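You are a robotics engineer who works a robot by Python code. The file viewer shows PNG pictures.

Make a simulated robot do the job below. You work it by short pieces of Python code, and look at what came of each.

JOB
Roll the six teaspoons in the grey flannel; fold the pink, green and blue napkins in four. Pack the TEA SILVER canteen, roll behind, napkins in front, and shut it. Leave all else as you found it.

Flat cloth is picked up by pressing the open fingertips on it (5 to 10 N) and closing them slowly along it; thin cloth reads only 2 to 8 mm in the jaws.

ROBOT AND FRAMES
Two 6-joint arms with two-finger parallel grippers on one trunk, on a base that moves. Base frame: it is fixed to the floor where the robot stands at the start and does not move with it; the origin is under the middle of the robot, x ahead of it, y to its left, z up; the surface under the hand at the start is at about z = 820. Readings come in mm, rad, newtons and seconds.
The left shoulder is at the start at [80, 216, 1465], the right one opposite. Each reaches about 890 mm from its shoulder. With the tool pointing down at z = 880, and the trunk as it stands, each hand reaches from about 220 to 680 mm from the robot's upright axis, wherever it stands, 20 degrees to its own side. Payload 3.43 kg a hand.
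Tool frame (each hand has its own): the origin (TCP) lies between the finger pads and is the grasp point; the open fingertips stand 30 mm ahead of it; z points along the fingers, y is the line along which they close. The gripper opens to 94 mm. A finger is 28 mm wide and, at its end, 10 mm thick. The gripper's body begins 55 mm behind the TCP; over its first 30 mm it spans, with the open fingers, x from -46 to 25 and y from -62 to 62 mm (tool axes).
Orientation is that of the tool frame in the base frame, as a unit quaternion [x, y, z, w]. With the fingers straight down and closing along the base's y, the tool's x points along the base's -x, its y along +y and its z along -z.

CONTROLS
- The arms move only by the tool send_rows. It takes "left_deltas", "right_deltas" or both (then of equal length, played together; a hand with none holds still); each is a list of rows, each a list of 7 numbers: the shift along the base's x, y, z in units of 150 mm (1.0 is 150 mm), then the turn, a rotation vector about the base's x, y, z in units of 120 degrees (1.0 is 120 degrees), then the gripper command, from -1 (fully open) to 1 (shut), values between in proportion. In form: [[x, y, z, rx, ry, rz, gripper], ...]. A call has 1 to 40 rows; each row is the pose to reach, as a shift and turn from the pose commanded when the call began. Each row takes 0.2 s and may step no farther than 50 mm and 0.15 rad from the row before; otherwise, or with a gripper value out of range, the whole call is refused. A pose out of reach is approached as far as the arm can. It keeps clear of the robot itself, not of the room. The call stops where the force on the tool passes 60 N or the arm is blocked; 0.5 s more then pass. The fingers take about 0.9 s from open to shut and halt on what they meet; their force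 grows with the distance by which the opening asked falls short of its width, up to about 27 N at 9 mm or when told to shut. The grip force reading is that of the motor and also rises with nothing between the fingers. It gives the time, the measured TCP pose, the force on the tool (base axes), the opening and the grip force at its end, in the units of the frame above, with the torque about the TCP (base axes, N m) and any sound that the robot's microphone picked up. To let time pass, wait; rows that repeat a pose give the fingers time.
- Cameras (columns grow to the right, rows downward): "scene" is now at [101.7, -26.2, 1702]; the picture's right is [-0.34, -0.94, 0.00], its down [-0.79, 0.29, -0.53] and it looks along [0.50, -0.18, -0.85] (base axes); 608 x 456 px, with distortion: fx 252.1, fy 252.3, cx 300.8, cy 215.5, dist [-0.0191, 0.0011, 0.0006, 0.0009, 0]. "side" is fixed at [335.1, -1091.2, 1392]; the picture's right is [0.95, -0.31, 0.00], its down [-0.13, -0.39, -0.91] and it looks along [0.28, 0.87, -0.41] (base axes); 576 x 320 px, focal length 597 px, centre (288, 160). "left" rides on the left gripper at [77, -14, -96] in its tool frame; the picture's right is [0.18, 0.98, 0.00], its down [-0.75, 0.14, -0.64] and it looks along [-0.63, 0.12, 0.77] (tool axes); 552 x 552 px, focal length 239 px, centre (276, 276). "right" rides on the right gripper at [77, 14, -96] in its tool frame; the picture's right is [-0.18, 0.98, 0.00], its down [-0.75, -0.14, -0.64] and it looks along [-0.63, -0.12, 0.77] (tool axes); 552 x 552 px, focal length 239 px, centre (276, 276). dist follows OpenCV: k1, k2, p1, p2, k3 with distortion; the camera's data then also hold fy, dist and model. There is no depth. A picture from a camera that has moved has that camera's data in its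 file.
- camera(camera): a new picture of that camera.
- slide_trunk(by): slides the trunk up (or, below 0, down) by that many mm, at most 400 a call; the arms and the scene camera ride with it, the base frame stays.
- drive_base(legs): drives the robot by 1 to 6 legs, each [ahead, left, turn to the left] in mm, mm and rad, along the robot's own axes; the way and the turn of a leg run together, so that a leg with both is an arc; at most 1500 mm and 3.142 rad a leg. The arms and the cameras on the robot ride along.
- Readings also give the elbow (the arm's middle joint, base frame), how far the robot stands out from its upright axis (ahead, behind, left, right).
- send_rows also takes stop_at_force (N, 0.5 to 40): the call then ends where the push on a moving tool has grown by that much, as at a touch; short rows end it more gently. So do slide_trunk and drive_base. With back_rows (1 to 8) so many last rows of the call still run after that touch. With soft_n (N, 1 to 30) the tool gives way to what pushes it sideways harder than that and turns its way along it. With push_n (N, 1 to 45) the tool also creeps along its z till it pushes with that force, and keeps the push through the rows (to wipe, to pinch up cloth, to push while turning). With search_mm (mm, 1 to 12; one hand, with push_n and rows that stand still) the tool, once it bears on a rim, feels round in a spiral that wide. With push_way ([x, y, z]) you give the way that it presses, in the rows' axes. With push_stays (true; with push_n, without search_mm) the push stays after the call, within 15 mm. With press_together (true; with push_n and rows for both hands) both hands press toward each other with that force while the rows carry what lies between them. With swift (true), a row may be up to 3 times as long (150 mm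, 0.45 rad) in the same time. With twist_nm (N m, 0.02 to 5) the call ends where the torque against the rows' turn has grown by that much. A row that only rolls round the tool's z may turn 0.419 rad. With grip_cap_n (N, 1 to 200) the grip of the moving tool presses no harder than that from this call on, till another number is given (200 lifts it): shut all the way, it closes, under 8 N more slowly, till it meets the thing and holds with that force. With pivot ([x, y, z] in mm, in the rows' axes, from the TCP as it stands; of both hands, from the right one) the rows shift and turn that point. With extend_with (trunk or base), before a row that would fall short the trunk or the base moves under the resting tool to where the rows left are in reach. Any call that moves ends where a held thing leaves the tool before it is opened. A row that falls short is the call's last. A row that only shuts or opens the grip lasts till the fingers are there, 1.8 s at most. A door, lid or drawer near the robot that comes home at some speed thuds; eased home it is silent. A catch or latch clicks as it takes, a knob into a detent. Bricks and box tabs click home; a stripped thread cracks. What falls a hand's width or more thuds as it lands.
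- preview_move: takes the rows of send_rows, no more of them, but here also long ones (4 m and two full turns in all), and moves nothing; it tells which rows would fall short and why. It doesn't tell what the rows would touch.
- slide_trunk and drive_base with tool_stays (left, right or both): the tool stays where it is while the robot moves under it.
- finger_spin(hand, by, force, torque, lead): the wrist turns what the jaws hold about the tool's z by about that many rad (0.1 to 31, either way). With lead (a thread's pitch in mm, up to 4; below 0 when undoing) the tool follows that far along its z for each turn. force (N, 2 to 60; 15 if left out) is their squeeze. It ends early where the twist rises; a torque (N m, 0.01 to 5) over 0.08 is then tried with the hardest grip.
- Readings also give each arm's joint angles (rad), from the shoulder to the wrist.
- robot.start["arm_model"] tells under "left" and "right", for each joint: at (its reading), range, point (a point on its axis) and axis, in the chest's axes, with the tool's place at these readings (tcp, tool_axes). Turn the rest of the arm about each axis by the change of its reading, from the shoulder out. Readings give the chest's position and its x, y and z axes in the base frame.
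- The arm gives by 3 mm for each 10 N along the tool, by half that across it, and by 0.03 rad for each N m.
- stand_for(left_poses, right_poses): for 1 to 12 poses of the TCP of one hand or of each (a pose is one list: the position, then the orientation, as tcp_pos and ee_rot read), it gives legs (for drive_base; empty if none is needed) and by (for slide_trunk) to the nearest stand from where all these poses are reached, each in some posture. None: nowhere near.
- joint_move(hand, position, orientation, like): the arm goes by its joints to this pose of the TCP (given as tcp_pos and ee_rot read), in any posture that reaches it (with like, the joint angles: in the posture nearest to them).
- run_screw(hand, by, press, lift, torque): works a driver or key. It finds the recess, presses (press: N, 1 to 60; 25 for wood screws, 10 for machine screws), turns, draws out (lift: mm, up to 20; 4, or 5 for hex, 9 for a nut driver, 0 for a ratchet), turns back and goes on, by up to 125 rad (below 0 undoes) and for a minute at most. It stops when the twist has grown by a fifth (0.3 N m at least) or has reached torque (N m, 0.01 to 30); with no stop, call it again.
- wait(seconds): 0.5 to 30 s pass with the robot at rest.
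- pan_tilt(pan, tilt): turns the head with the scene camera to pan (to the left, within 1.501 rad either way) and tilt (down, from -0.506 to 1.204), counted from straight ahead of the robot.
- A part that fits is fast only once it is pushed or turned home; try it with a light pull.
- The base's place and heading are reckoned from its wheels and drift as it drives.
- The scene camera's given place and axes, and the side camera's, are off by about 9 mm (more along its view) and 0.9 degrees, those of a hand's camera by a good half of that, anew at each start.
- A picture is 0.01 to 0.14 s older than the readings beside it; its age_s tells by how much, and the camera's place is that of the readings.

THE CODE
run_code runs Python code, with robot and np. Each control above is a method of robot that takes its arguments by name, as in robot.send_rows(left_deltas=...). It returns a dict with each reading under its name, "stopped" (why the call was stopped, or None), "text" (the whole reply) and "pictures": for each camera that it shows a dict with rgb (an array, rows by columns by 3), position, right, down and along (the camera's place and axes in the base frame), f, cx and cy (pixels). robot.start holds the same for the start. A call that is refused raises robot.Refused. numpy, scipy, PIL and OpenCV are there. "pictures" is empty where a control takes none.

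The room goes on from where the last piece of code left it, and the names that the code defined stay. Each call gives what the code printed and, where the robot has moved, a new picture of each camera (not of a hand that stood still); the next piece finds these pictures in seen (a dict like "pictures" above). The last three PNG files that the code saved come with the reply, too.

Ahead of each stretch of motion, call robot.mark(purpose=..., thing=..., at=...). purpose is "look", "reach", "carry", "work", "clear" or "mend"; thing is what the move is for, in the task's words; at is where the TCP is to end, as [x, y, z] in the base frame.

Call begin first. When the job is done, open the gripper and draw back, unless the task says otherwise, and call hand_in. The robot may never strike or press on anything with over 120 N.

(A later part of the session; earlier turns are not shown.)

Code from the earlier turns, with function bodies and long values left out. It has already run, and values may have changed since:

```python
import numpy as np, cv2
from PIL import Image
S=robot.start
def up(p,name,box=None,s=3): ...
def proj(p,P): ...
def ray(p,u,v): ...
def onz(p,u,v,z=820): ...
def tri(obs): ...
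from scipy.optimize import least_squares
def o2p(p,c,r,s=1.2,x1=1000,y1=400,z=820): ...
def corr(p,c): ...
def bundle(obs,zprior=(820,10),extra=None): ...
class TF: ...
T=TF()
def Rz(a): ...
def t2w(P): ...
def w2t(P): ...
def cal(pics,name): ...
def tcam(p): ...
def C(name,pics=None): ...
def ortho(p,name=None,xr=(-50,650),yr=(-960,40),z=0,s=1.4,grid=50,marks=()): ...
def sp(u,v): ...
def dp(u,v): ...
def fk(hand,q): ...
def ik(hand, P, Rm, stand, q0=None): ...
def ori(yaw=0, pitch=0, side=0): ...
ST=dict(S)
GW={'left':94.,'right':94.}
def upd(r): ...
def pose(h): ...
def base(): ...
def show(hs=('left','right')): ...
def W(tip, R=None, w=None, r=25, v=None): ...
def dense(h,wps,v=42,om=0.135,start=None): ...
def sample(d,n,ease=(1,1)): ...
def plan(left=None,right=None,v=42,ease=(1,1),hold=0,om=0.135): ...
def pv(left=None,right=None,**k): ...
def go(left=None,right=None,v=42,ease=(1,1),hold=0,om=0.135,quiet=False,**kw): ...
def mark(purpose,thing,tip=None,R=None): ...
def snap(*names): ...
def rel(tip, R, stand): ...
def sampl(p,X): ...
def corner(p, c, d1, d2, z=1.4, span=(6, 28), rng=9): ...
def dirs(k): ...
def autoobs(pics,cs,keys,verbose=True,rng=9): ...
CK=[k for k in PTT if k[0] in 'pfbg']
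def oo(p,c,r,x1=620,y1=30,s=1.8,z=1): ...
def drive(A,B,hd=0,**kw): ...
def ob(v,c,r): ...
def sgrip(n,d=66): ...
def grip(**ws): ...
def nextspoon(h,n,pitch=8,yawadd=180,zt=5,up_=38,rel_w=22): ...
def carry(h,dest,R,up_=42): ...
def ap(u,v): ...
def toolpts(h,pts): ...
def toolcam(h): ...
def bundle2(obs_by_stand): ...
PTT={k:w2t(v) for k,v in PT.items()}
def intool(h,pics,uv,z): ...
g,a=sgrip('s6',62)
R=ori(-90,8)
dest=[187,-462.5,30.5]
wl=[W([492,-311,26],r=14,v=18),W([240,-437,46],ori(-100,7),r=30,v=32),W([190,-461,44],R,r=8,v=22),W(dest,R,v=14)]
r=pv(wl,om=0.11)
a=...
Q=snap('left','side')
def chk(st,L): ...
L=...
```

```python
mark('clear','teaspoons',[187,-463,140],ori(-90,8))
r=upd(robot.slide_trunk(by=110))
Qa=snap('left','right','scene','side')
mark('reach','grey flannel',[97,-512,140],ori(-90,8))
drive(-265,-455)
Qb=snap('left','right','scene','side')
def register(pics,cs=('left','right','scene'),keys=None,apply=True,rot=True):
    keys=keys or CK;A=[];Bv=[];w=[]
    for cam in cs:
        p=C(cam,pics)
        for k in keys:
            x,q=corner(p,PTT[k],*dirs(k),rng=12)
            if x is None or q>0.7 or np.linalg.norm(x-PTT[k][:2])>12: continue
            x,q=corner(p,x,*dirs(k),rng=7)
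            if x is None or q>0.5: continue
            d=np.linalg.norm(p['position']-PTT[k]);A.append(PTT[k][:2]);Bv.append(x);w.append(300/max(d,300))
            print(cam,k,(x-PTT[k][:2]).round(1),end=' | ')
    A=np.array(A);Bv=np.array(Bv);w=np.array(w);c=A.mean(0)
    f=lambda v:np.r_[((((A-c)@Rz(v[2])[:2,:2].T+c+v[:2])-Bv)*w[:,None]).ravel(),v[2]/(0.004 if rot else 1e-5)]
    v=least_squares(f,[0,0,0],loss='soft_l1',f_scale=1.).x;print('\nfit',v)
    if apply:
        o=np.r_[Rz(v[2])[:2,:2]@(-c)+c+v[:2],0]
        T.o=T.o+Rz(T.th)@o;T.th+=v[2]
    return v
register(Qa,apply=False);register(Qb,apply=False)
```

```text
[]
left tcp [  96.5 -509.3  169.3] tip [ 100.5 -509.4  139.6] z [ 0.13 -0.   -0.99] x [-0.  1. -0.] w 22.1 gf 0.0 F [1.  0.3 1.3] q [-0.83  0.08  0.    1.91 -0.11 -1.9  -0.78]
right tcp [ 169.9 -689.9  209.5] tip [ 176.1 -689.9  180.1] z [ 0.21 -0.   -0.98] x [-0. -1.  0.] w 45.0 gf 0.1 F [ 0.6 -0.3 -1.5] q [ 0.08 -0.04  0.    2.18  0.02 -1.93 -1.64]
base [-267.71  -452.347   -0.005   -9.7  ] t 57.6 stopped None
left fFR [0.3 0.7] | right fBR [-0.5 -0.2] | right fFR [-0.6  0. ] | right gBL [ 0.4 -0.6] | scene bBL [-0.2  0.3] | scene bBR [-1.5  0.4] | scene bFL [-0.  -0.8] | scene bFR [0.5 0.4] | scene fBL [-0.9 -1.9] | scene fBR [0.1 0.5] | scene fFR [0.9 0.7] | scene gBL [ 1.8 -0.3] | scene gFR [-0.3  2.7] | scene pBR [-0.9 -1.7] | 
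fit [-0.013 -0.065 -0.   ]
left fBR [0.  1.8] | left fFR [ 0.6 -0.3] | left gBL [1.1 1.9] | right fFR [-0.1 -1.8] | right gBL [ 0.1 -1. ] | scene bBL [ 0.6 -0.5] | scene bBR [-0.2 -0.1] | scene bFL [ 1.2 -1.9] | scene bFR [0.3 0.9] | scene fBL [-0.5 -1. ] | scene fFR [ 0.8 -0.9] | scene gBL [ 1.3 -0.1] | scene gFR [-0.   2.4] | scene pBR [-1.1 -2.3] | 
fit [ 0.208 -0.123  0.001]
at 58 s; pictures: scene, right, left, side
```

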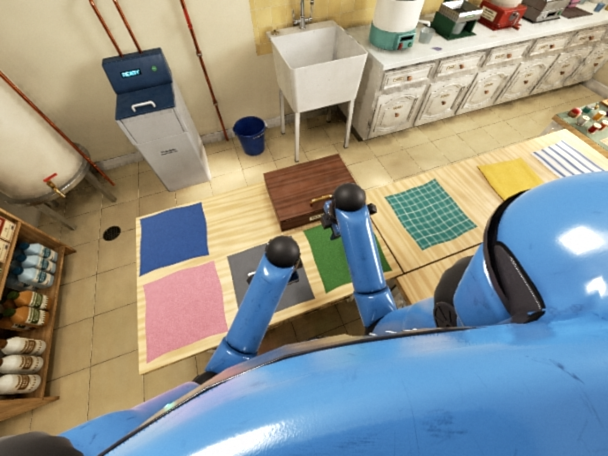

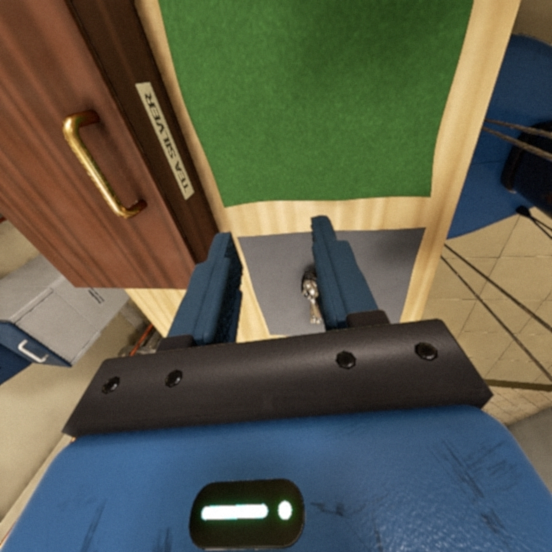

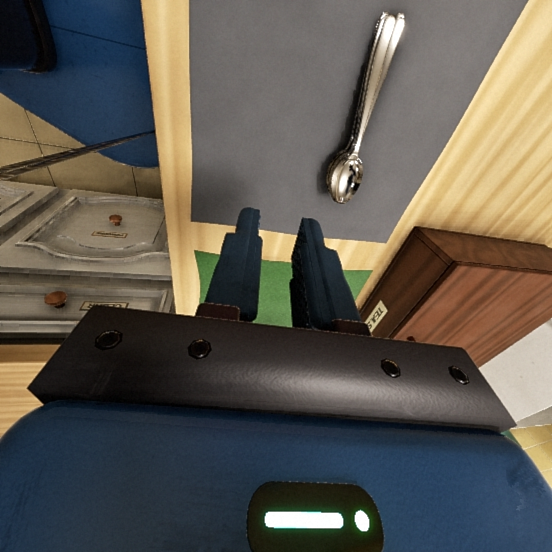

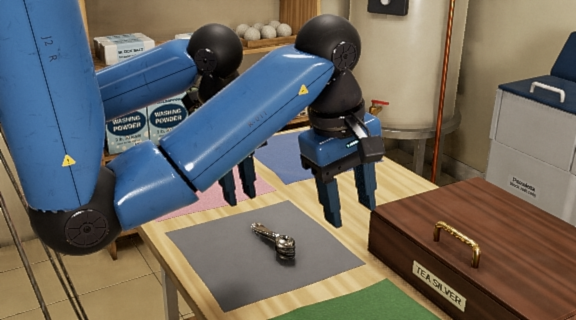

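```python
RL=ori(-90);RR=ori(90)
wl=[W([200,-420,105],ori(-90,4),34,r=60),W([266,-372,40],RL,40,r=25),W([266,-372,6],RL,40,v=22)]
wr=[W([215,-600,135],ori(90,6),42,r=50),W([262,-522,62],RR,40,r=25),W([266,-521,6],RR,40,v=22)]
r=pv(wl,wr)
rows,info=plan(wl,wr);print(np.c_[info['left'][0],info['right'][0]].round())
```

```text
10 rows: every row is in reach
[[ 109. -498.  165.  177. -674.  202.]
 [ 136. -475.  156.  192. -642.  186.]
 [ 162. -452.  147.  207. -611.  168.]
 [ 187. -430.  135.  223. -583.  148.]
 [ 212. -410.  119.  240. -557.  125.]
 [ 236. -393.   99.  256. -532.  100.]
 [ 258. -377.   76.  263. -522.   77.]
 [ 266. -372.   56.  264. -521.   57.]
 [ 266. -372.   43.  265. -521.   43.]
 [ 266. -372.   36.  266. -521.   36.]]
at 58 s; pictures: scene, side
```

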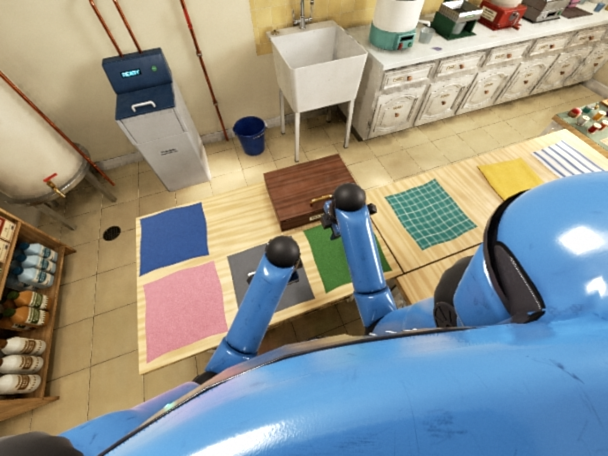

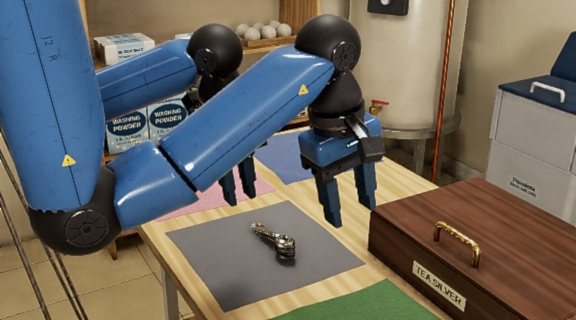

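```python
mark('reach','grey flannel',[266,-521,6],RR);go(wl,wr)
Q=snap('left','right','side');up(Q['side'],'b.png',(180,110,420,320),5)
```

```text
["left joints allow a turn about the tool's z of: [1.745, -4.189]", "right joints allow a turn about the tool's z of: [4.189, -1.745]"]
left tcp [ 262.5 -373.9   37.4] tip [ 262.7 -374.     7.4] z [ 0.01 -0.   -1.  ] x [ 0.  1. -0.] w 40.0 gf 0.0 F [-0.4 -0.2  0. ] q [-0.29  0.33  0.    1.16  0.   -1.48 -1.28]
right tcp [ 262.6 -522.4   37.4] tip [ 262.7 -522.3    7.4] z [ 0.  0. -1.] x [-0. -1. -0.] w 42.1 gf 0.1 F [1.  0.1 0. ] q [-0.32  0.35  0.    1.14  0.   -1.48 -1.25]
base [-266.56  -456.484   -0.007   -9.7  ] t 60.7 stopped None
at 61 s; pictures: scene, right, left, side, b.png
```

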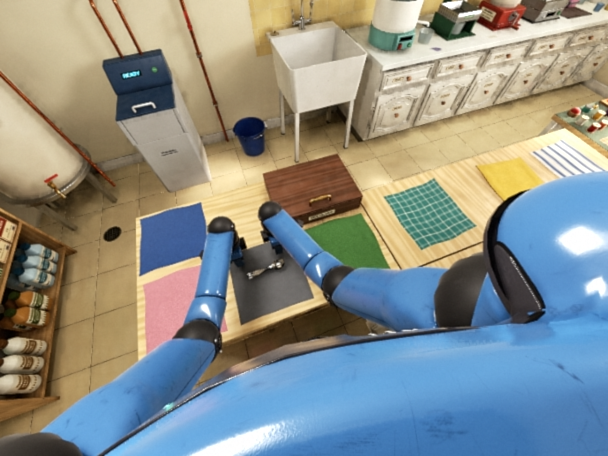

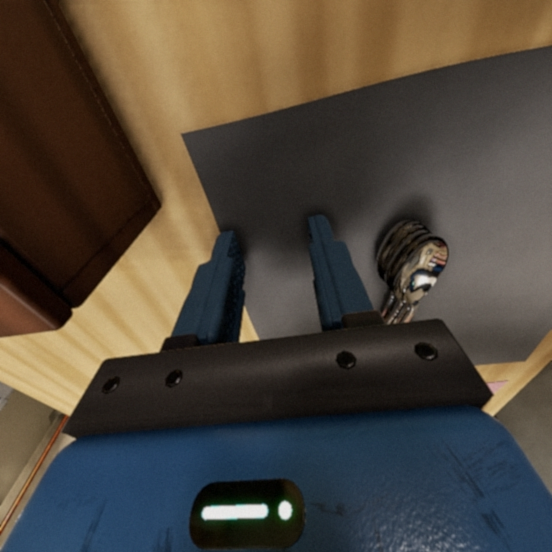

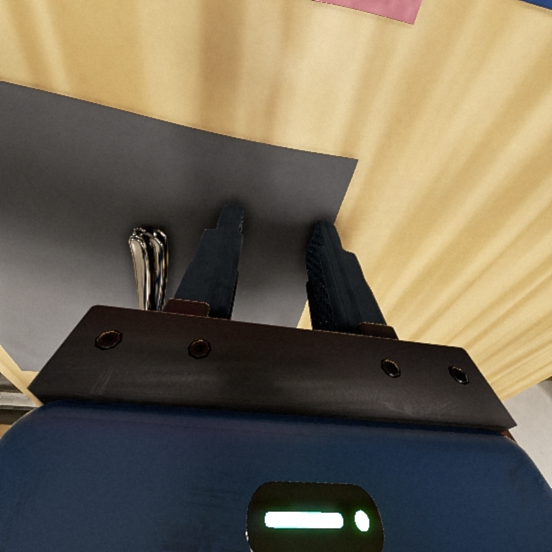

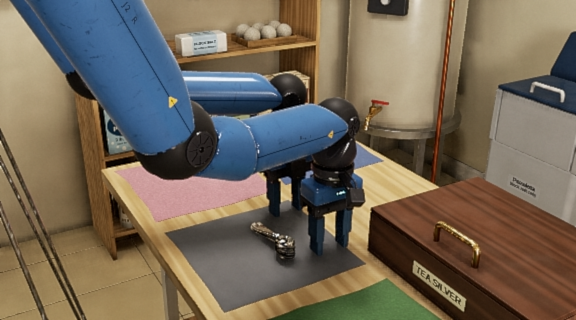

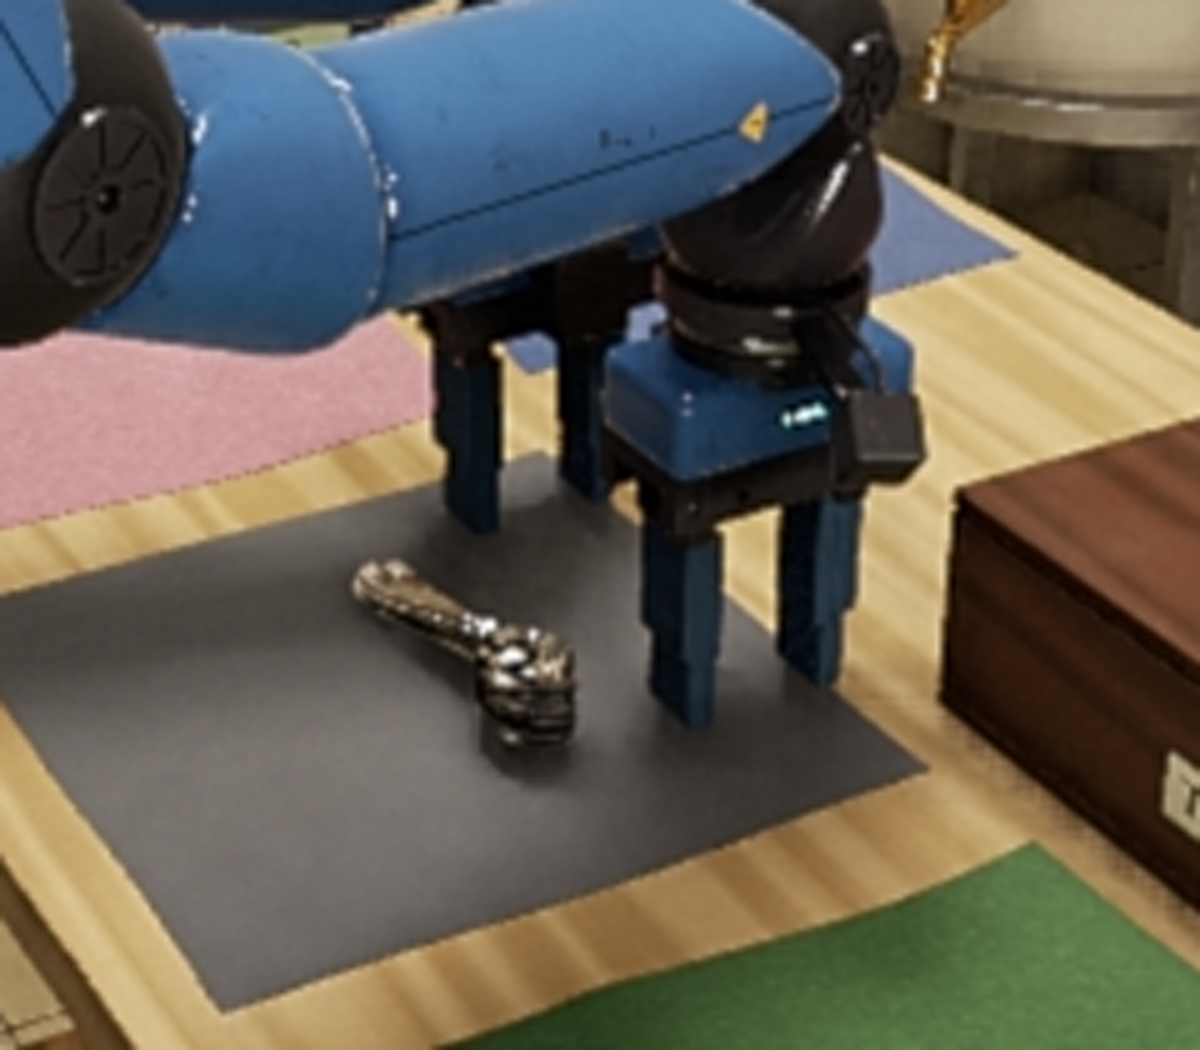

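```python
register(Q,cs=('left','right'),apply=False)
def g_(w):return float(np.clip(1-2*w/94,-1,1))
def raw(rows,quiet=False,**kw):
    # rows: {hand:[(dA,dB,dh,w),...]} plain shifts in the table frame
    d={h+'_deltas':[[*map(float,Rz(T.th)@np.array(x[:3],float)/150),0.,0.,0.,g_(x[3])] for x in L] for h,L in rows.items()}
    r=upd(robot.send_rows(**d,**kw))
    for h,L in rows.items():GW[h]=L[-1][3]
    ex=[l for l in r['text'].split('\n') if l.split(':')[0] not in S and 'joints allow' not in l]
    if ex:print(ex)
    show(tuple(rows));return r
mark('work','grey flannel',[245,-522,1],RR)
raw({'left':[(0,0,0,40)]*3,'right':[(0,0,0,42)]*3},push_n=7);
```

```text
left fBL [1.3 0.4] | right fBR [0.2 0.9] | right fFL [-0.7  1.5] | 
fit [ 0.434  0.896 -0.001]
['left_mean force: [-0.51, -0.11, 1.73]', 'right_mean force: [0.55, -0.05, 1.97]']
left tcp [ 263.  -374.    31.7] tip [ 263.1 -374.     1.7] z [ 0. -0. -1.] x [ 0.  1. -0.] w 40.0 gf 0.1 F [-1.8  0.5  5.5] q [-0.29  0.34  0.    1.12  0.   -1.46 -1.28]
right tcp [ 262.9 -522.9   32.2] tip [ 263.1 -522.9    2.2] z [ 0.01 -0.   -1.  ] x [-0. -1.  0.] w 41.9 gf 0.1 F [ 0.6 -1.1  6.3] q [-0.32  0.35  0.    1.11 -0.   -1.46 -1.25]
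base [-266.56  -456.484   -0.007   -9.5  ] t 61.8 stopped None
at 62 s; pictures: scene, right, left, side
```

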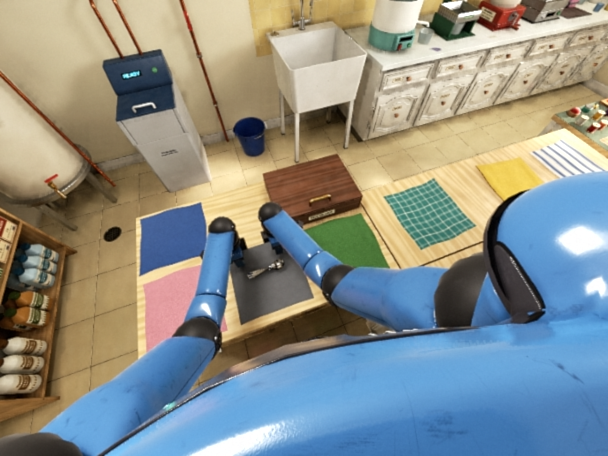

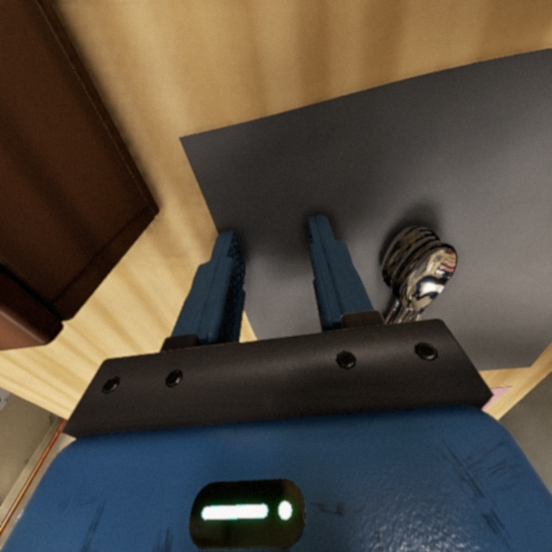

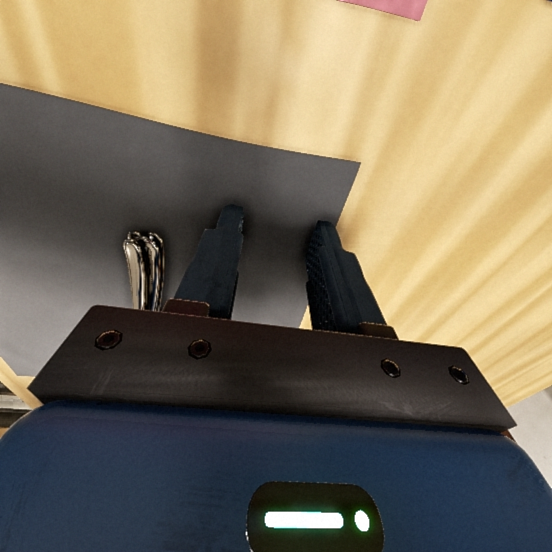

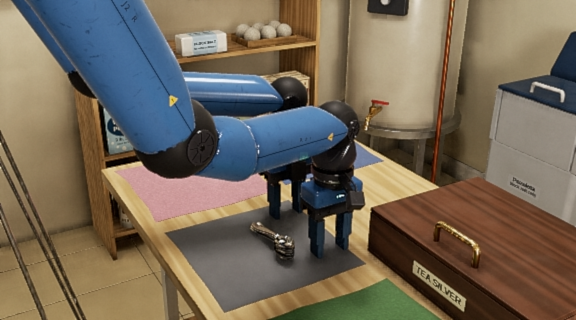

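```python
def pinchrows(w0,d,n=9,wend=0):
    # d: (dA,dB) direction in which the hand follows by half of the closing (the finger on that side stands still)
    ws=list(np.linspace(w0,4,n+1)[1:])+[wend]
    return [(d[0]*(w0-max(w,4))/2,d[1]*(w0-max(w,4))/2,0,w) for w in ws]
raw({'left':pinchrows(40,(-1,0)),'right':pinchrows(42,(-1,0))},push_n=7)
Q=snap('left','right','side');up(Q['side'],'b.png',(220,170,400,300),7)
up(np.hstack([Q['left']['rgb'][80:340,120:400],Q['right']['rgb'][80:340,140:420]]),'a.png',None,2.8)
```

```text
left tcp [ 246.2 -374.2   31.7] tip [ 246.4 -374.1    1.7] z [ 0.01  0.   -1.  ] x [0. 1. 0.] w 7.5 gf 15.6 F [2.6 0.1 6.8] q [-0.31  0.29  0.    1.2  -0.   -1.49 -1.26]
right tcp [ 244.5 -522.5   32.2] tip [ 244.6 -522.3    2.2] z [ 0.01  0.01 -1.  ] x [-0.   -1.   -0.01] w 7.8 gf 13.6 F [ 3.8 -0.1  7.7] q [-0.33  0.29  0.    1.2   0.   -1.48 -1.24]
base [-266.56  -456.484   -0.007   -9.6  ] t 70.8 stopped None
at 71 s; pictures: scene, right, left, side, b.png, a.png
```

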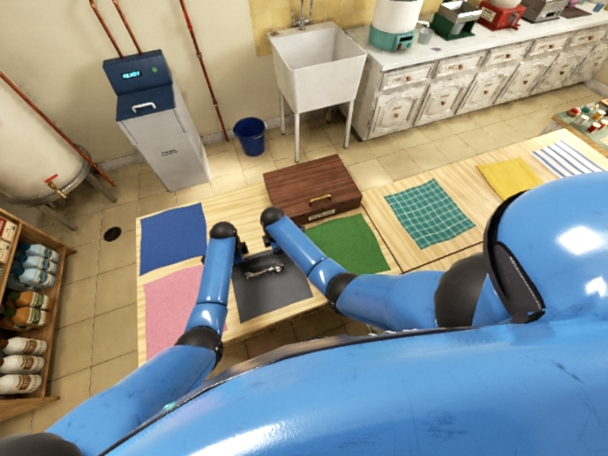

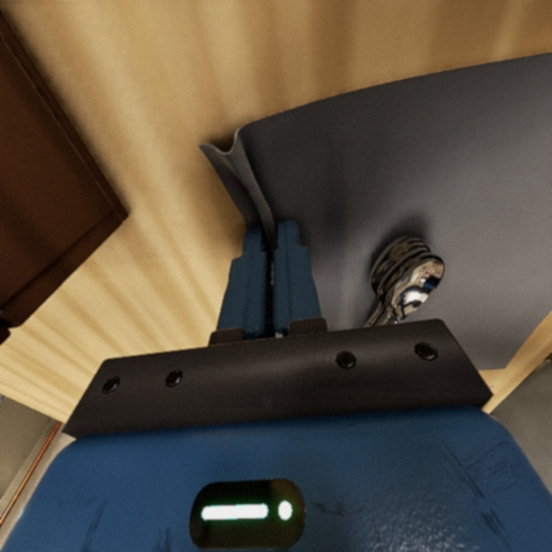

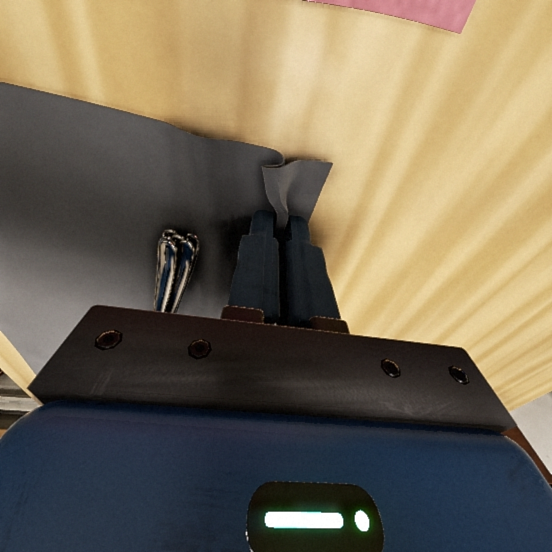

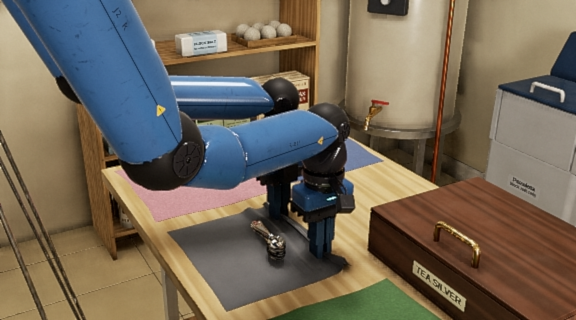

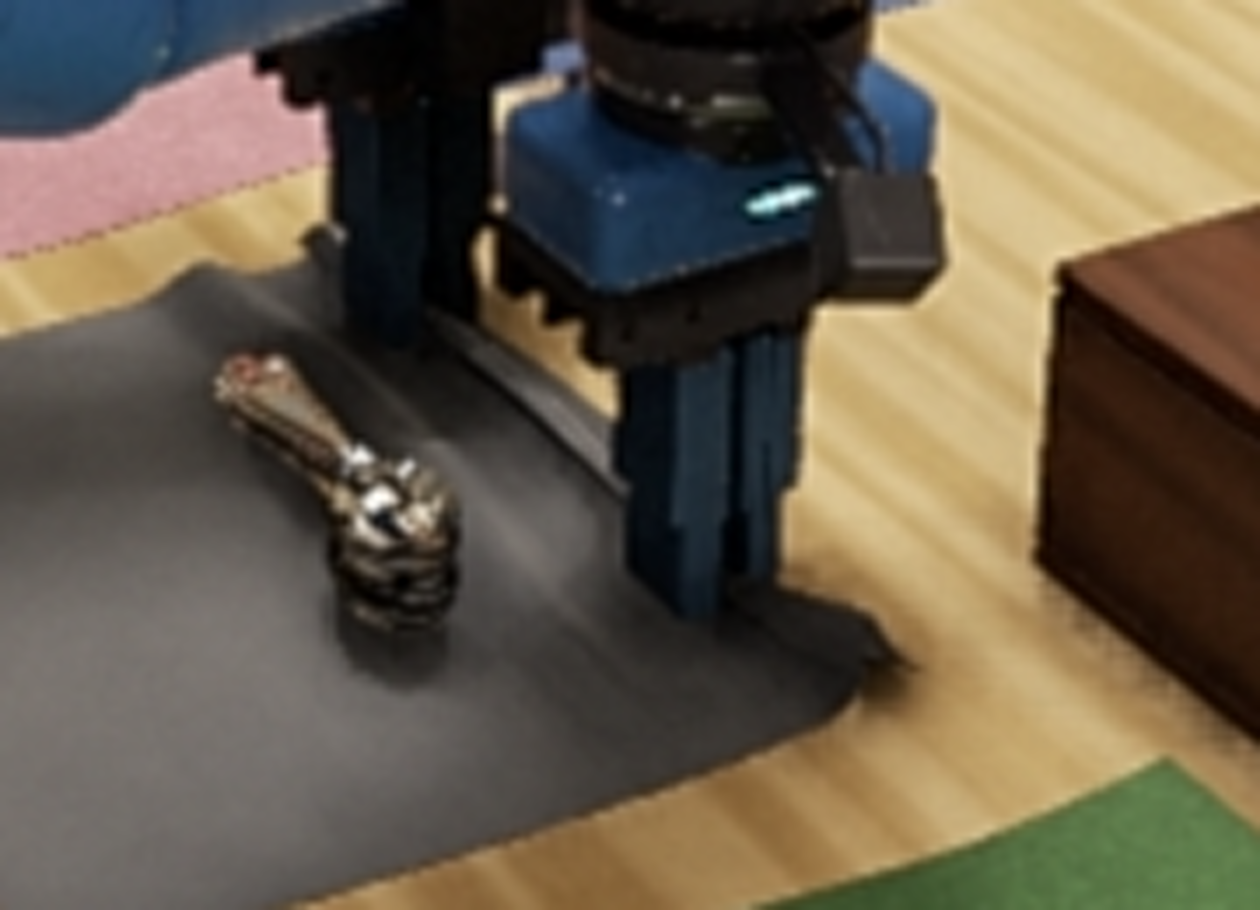

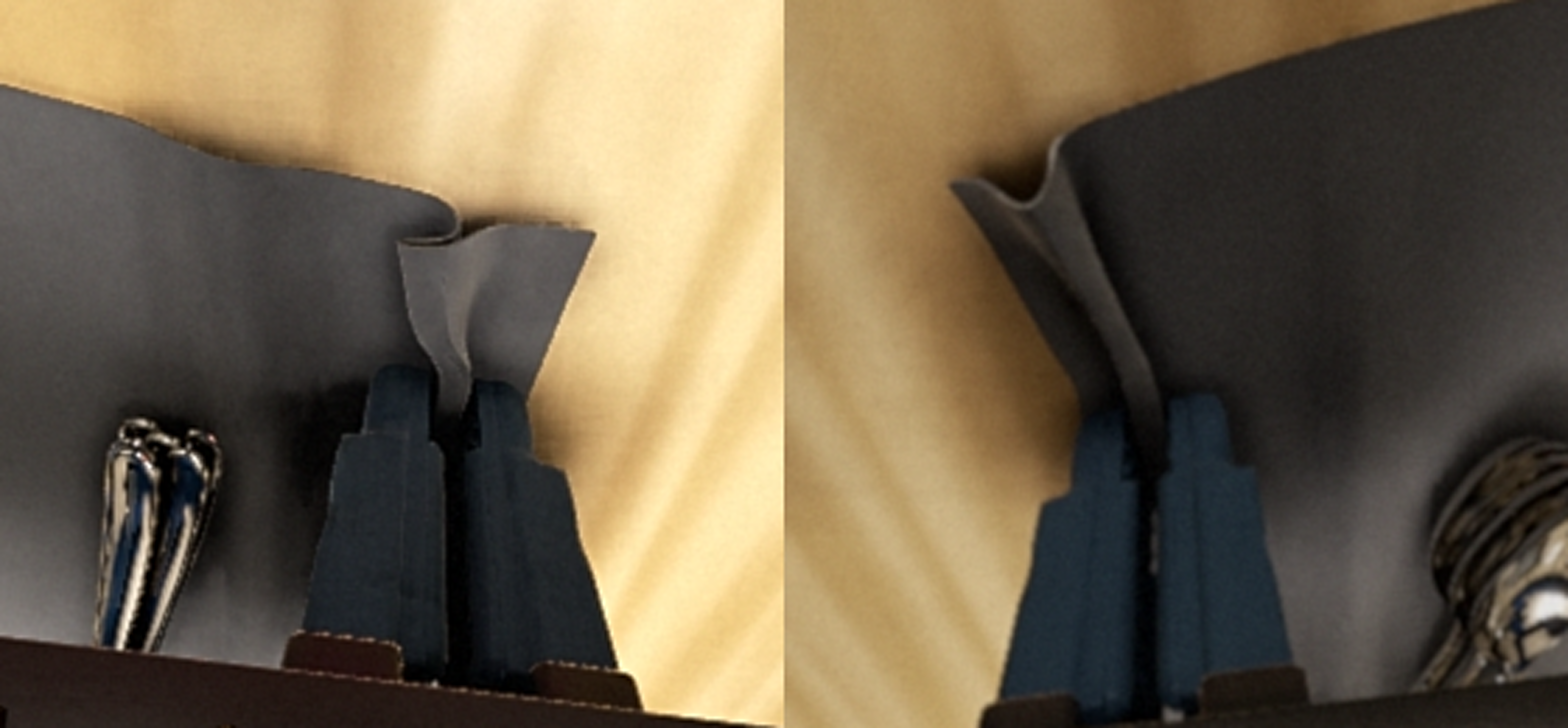

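```python
kw=dict(xr=(-10,320),yr=(-620,-290),z=2,s=1.6,grid=20)
Image.fromarray(np.hstack([ortho(C(c,Q),**kw) for c in('left','right','side')])).save('a.png')
def both(L,bl,br,w=None):
    return [W([a,bl,h],ori(-90,p),w,r=r,v=v) for a,h,p,r,v in L],[W([a,br,h],ori(90,p),w,r=r,v=v) for a,h,p,r,v in L]
wl,wr=both([(228,36,6,20,16),(190,57,20,20,18),(148,50,36,20,18),(118,17,48,0,14)],-374,-522)
pv(wl,wr);
```

```text
13 rows: every row is in reach
at 71 s; pictures: scene, side, a.png
```

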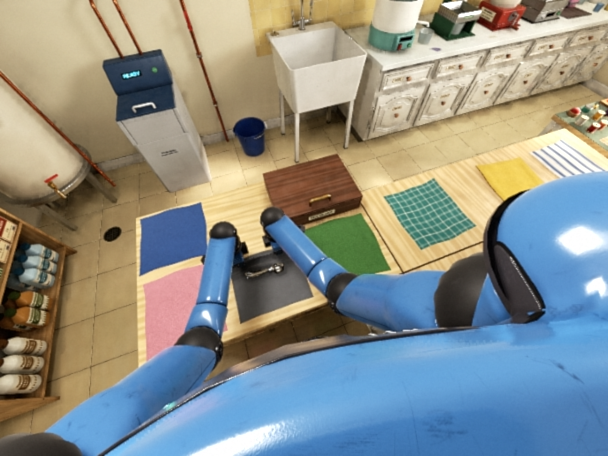

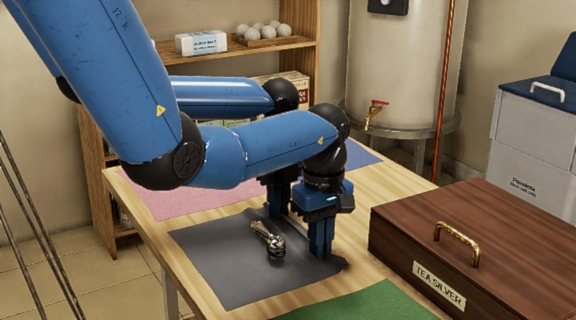

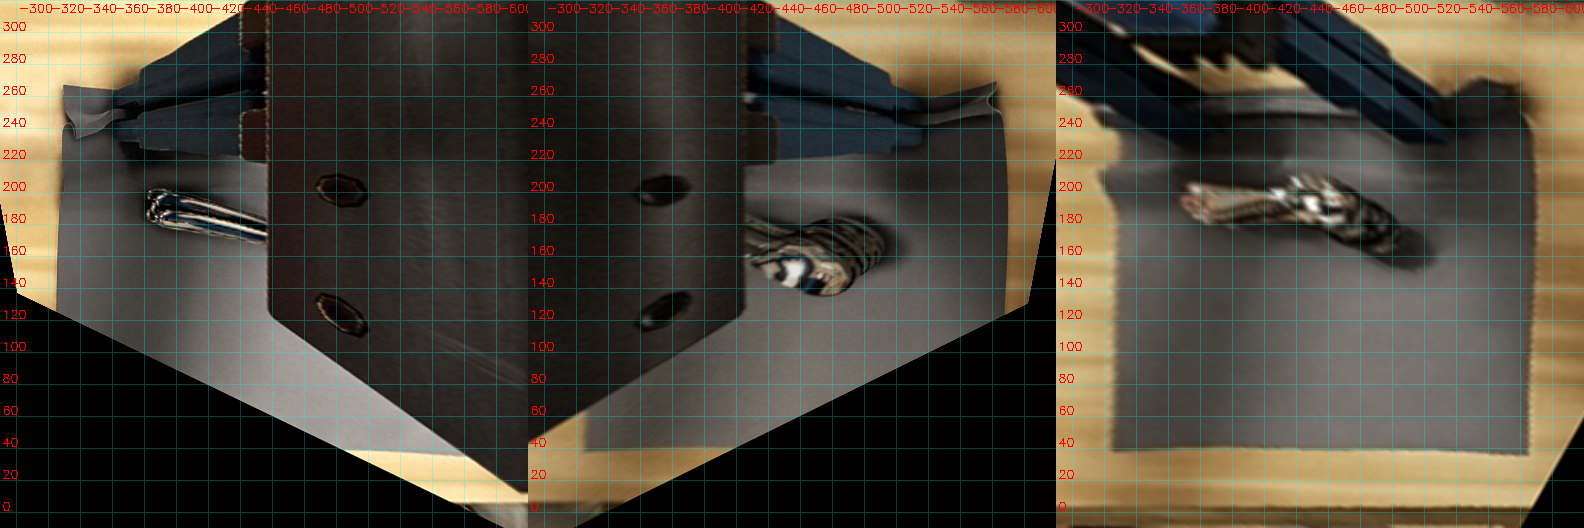

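```python
mark('work','grey flannel',[118,-522,17],ori(90,48))
wl,wr=both([(232,30,6,20,14),(192,56,20,0,16)],-374,-522)
go(wl,wr,ease=(1,0))
Q=snap('left','right','side');up(Q['side'],'b.png',(180,150,400,320),6)
def hands(Q,name='a.png',box=(40,20,520,340),s=1.65):
    up(np.hstack([Q[h]['rgb'][box[1]:box[3],box[0]:box[2]] for h in('left','right') if h in Q]),name,None,s)
hands(Q)
```

```text
["left joints allow a turn about the tool's z of: [1.745, -4.014]", "right joints allow a turn about the tool's z of: [4.014, -1.745]"]
left tcp [ 180.7 -373.7   81.5] tip [ 190.8 -373.7   53.2] z [ 0.33 -0.   -0.94] x [-0.  1. -0.] w 7.3 gf 15.7 F [ 1.3 -0.9  1.3] q [-0.43 -0.08  0.    1.78 -0.14 -1.39 -1.13]
right tcp [ 181.1 -522.2   80.6] tip [ 191.3 -522.4   52.4] z [ 0.34 -0.   -0.94] x [-0. -1.  0.] w 7.8 gf 12.5 F [ 1.7  0.9 -0.3] q [-0.46 -0.07  0.    1.76 -0.16 -1.38 -1.1 ]
base [-266.56  -456.484   -0.007   -9.7  ] t 72.7 stopped None
at 73 s; pictures: scene, right, left, side, b.png, a.png
```

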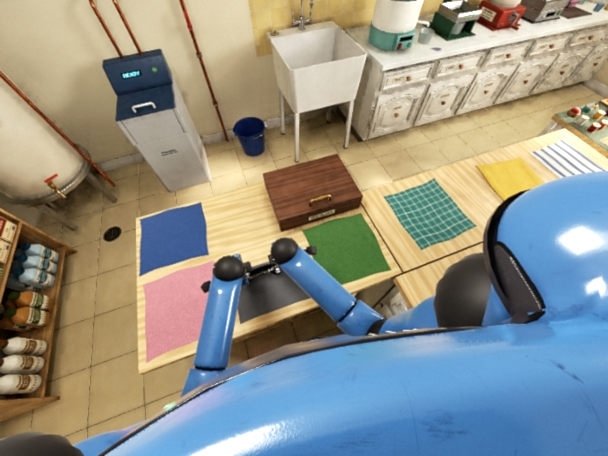

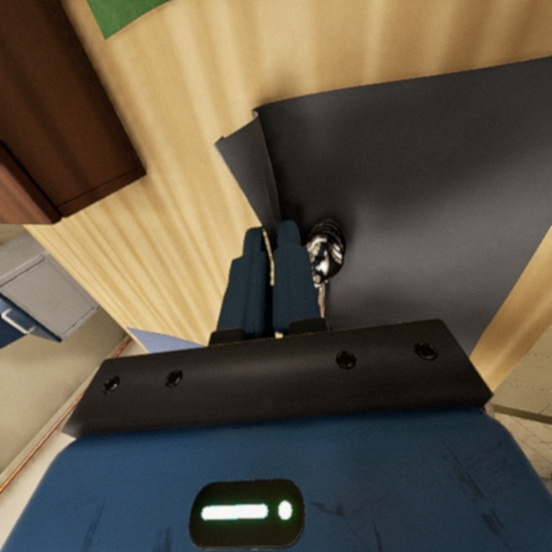

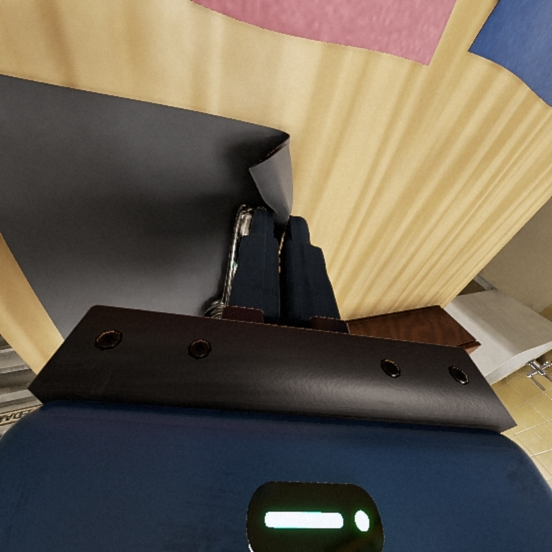

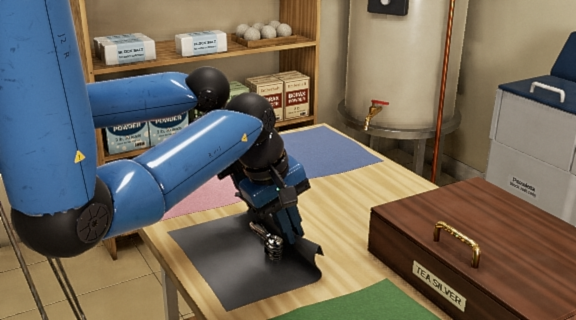

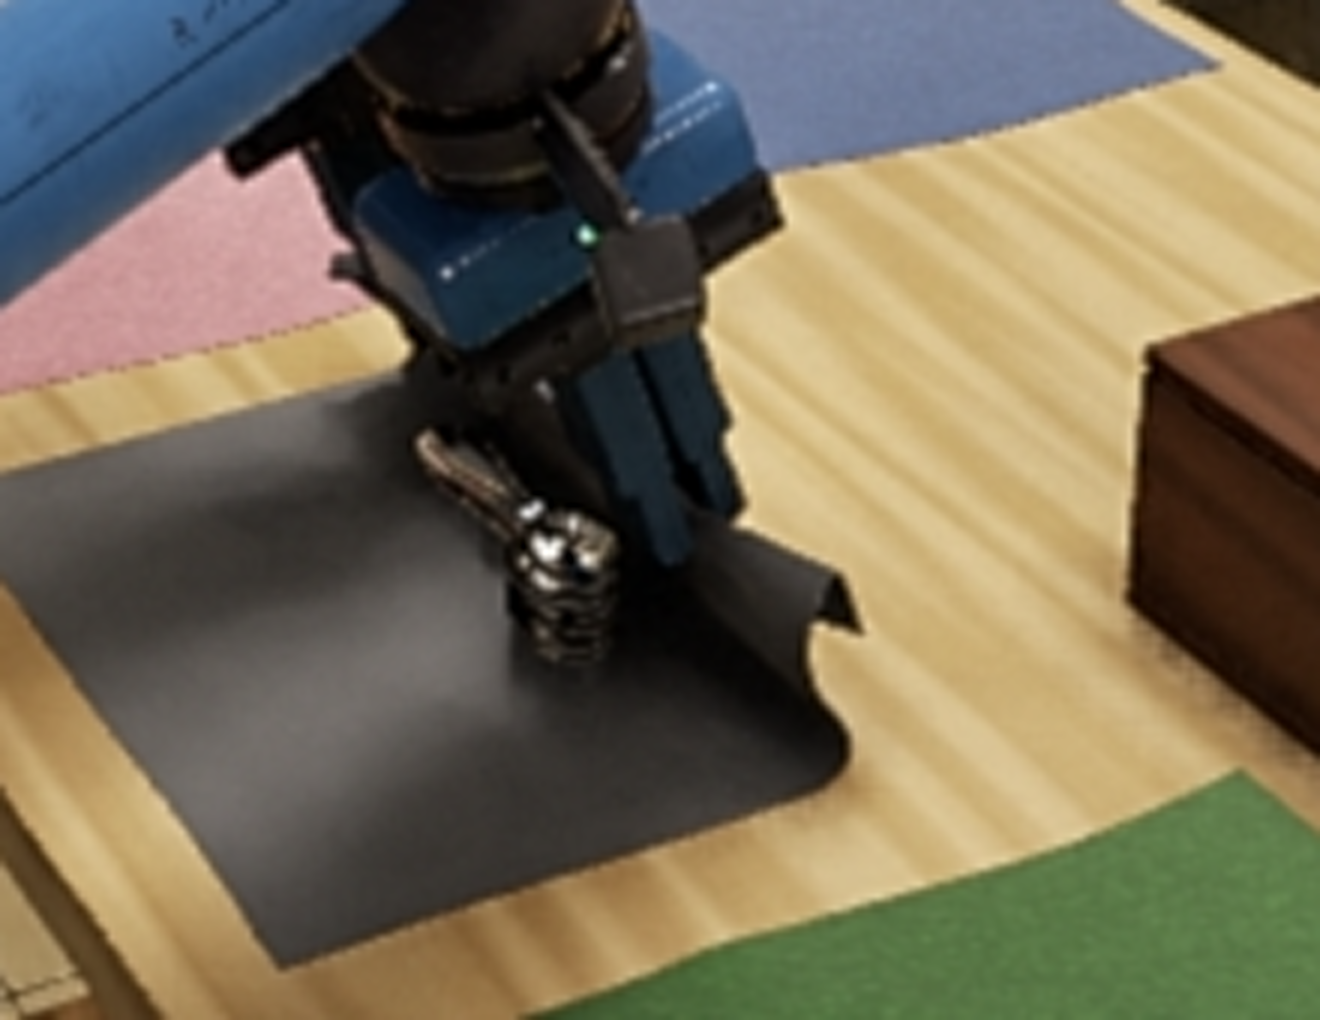

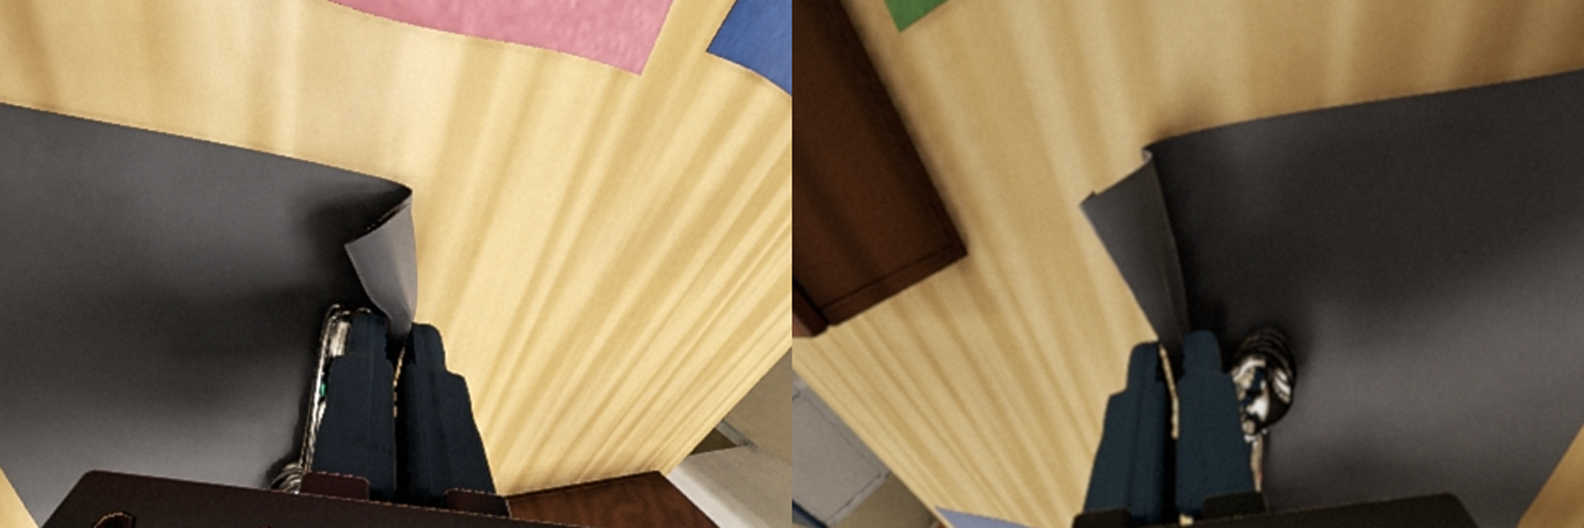

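```python
wl,wr=both([(150,52,36,20,16),(116,18,48,0,13)],-374,-522)
go(wl,wr,ease=(0,1))
Q=snap('left','right','side');up(Q['side'],'b.png',(160,150,380,320),6);hands(Q)
```

```text
["left joints allow a turn about the tool's z of: [2.618, -3.316]", "right joints allow a turn about the tool's z of: [3.316, -2.618]"]
left tcp [  93.7 -374.1   37.9] tip [ 116.1 -374.1   17.9] z [ 0.75 -0.   -0.67] x [0. 1. 0.] w 1.8 gf 27.3 F [ 1.6 -0.7  1.8] q [-0.82 -0.42  0.    1.74 -0.81 -0.86 -0.35]
right tcp [  93.8 -521.8   38. ] tip [ 116.  -521.6   17.9] z [ 0.74  0.01 -0.67] x [ 0.01 -1.   -0.  ] w 7.5 gf 12.8 F [ 1.4  0.3 -0.9] q [-0.85 -0.4   0.    1.73 -0.8  -0.87 -0.34]
base [-266.56  -456.484   -0.007   -9.7  ] t 75.3 stopped None
at 75 s; pictures: scene, right, left, side, b.png, a.png
```

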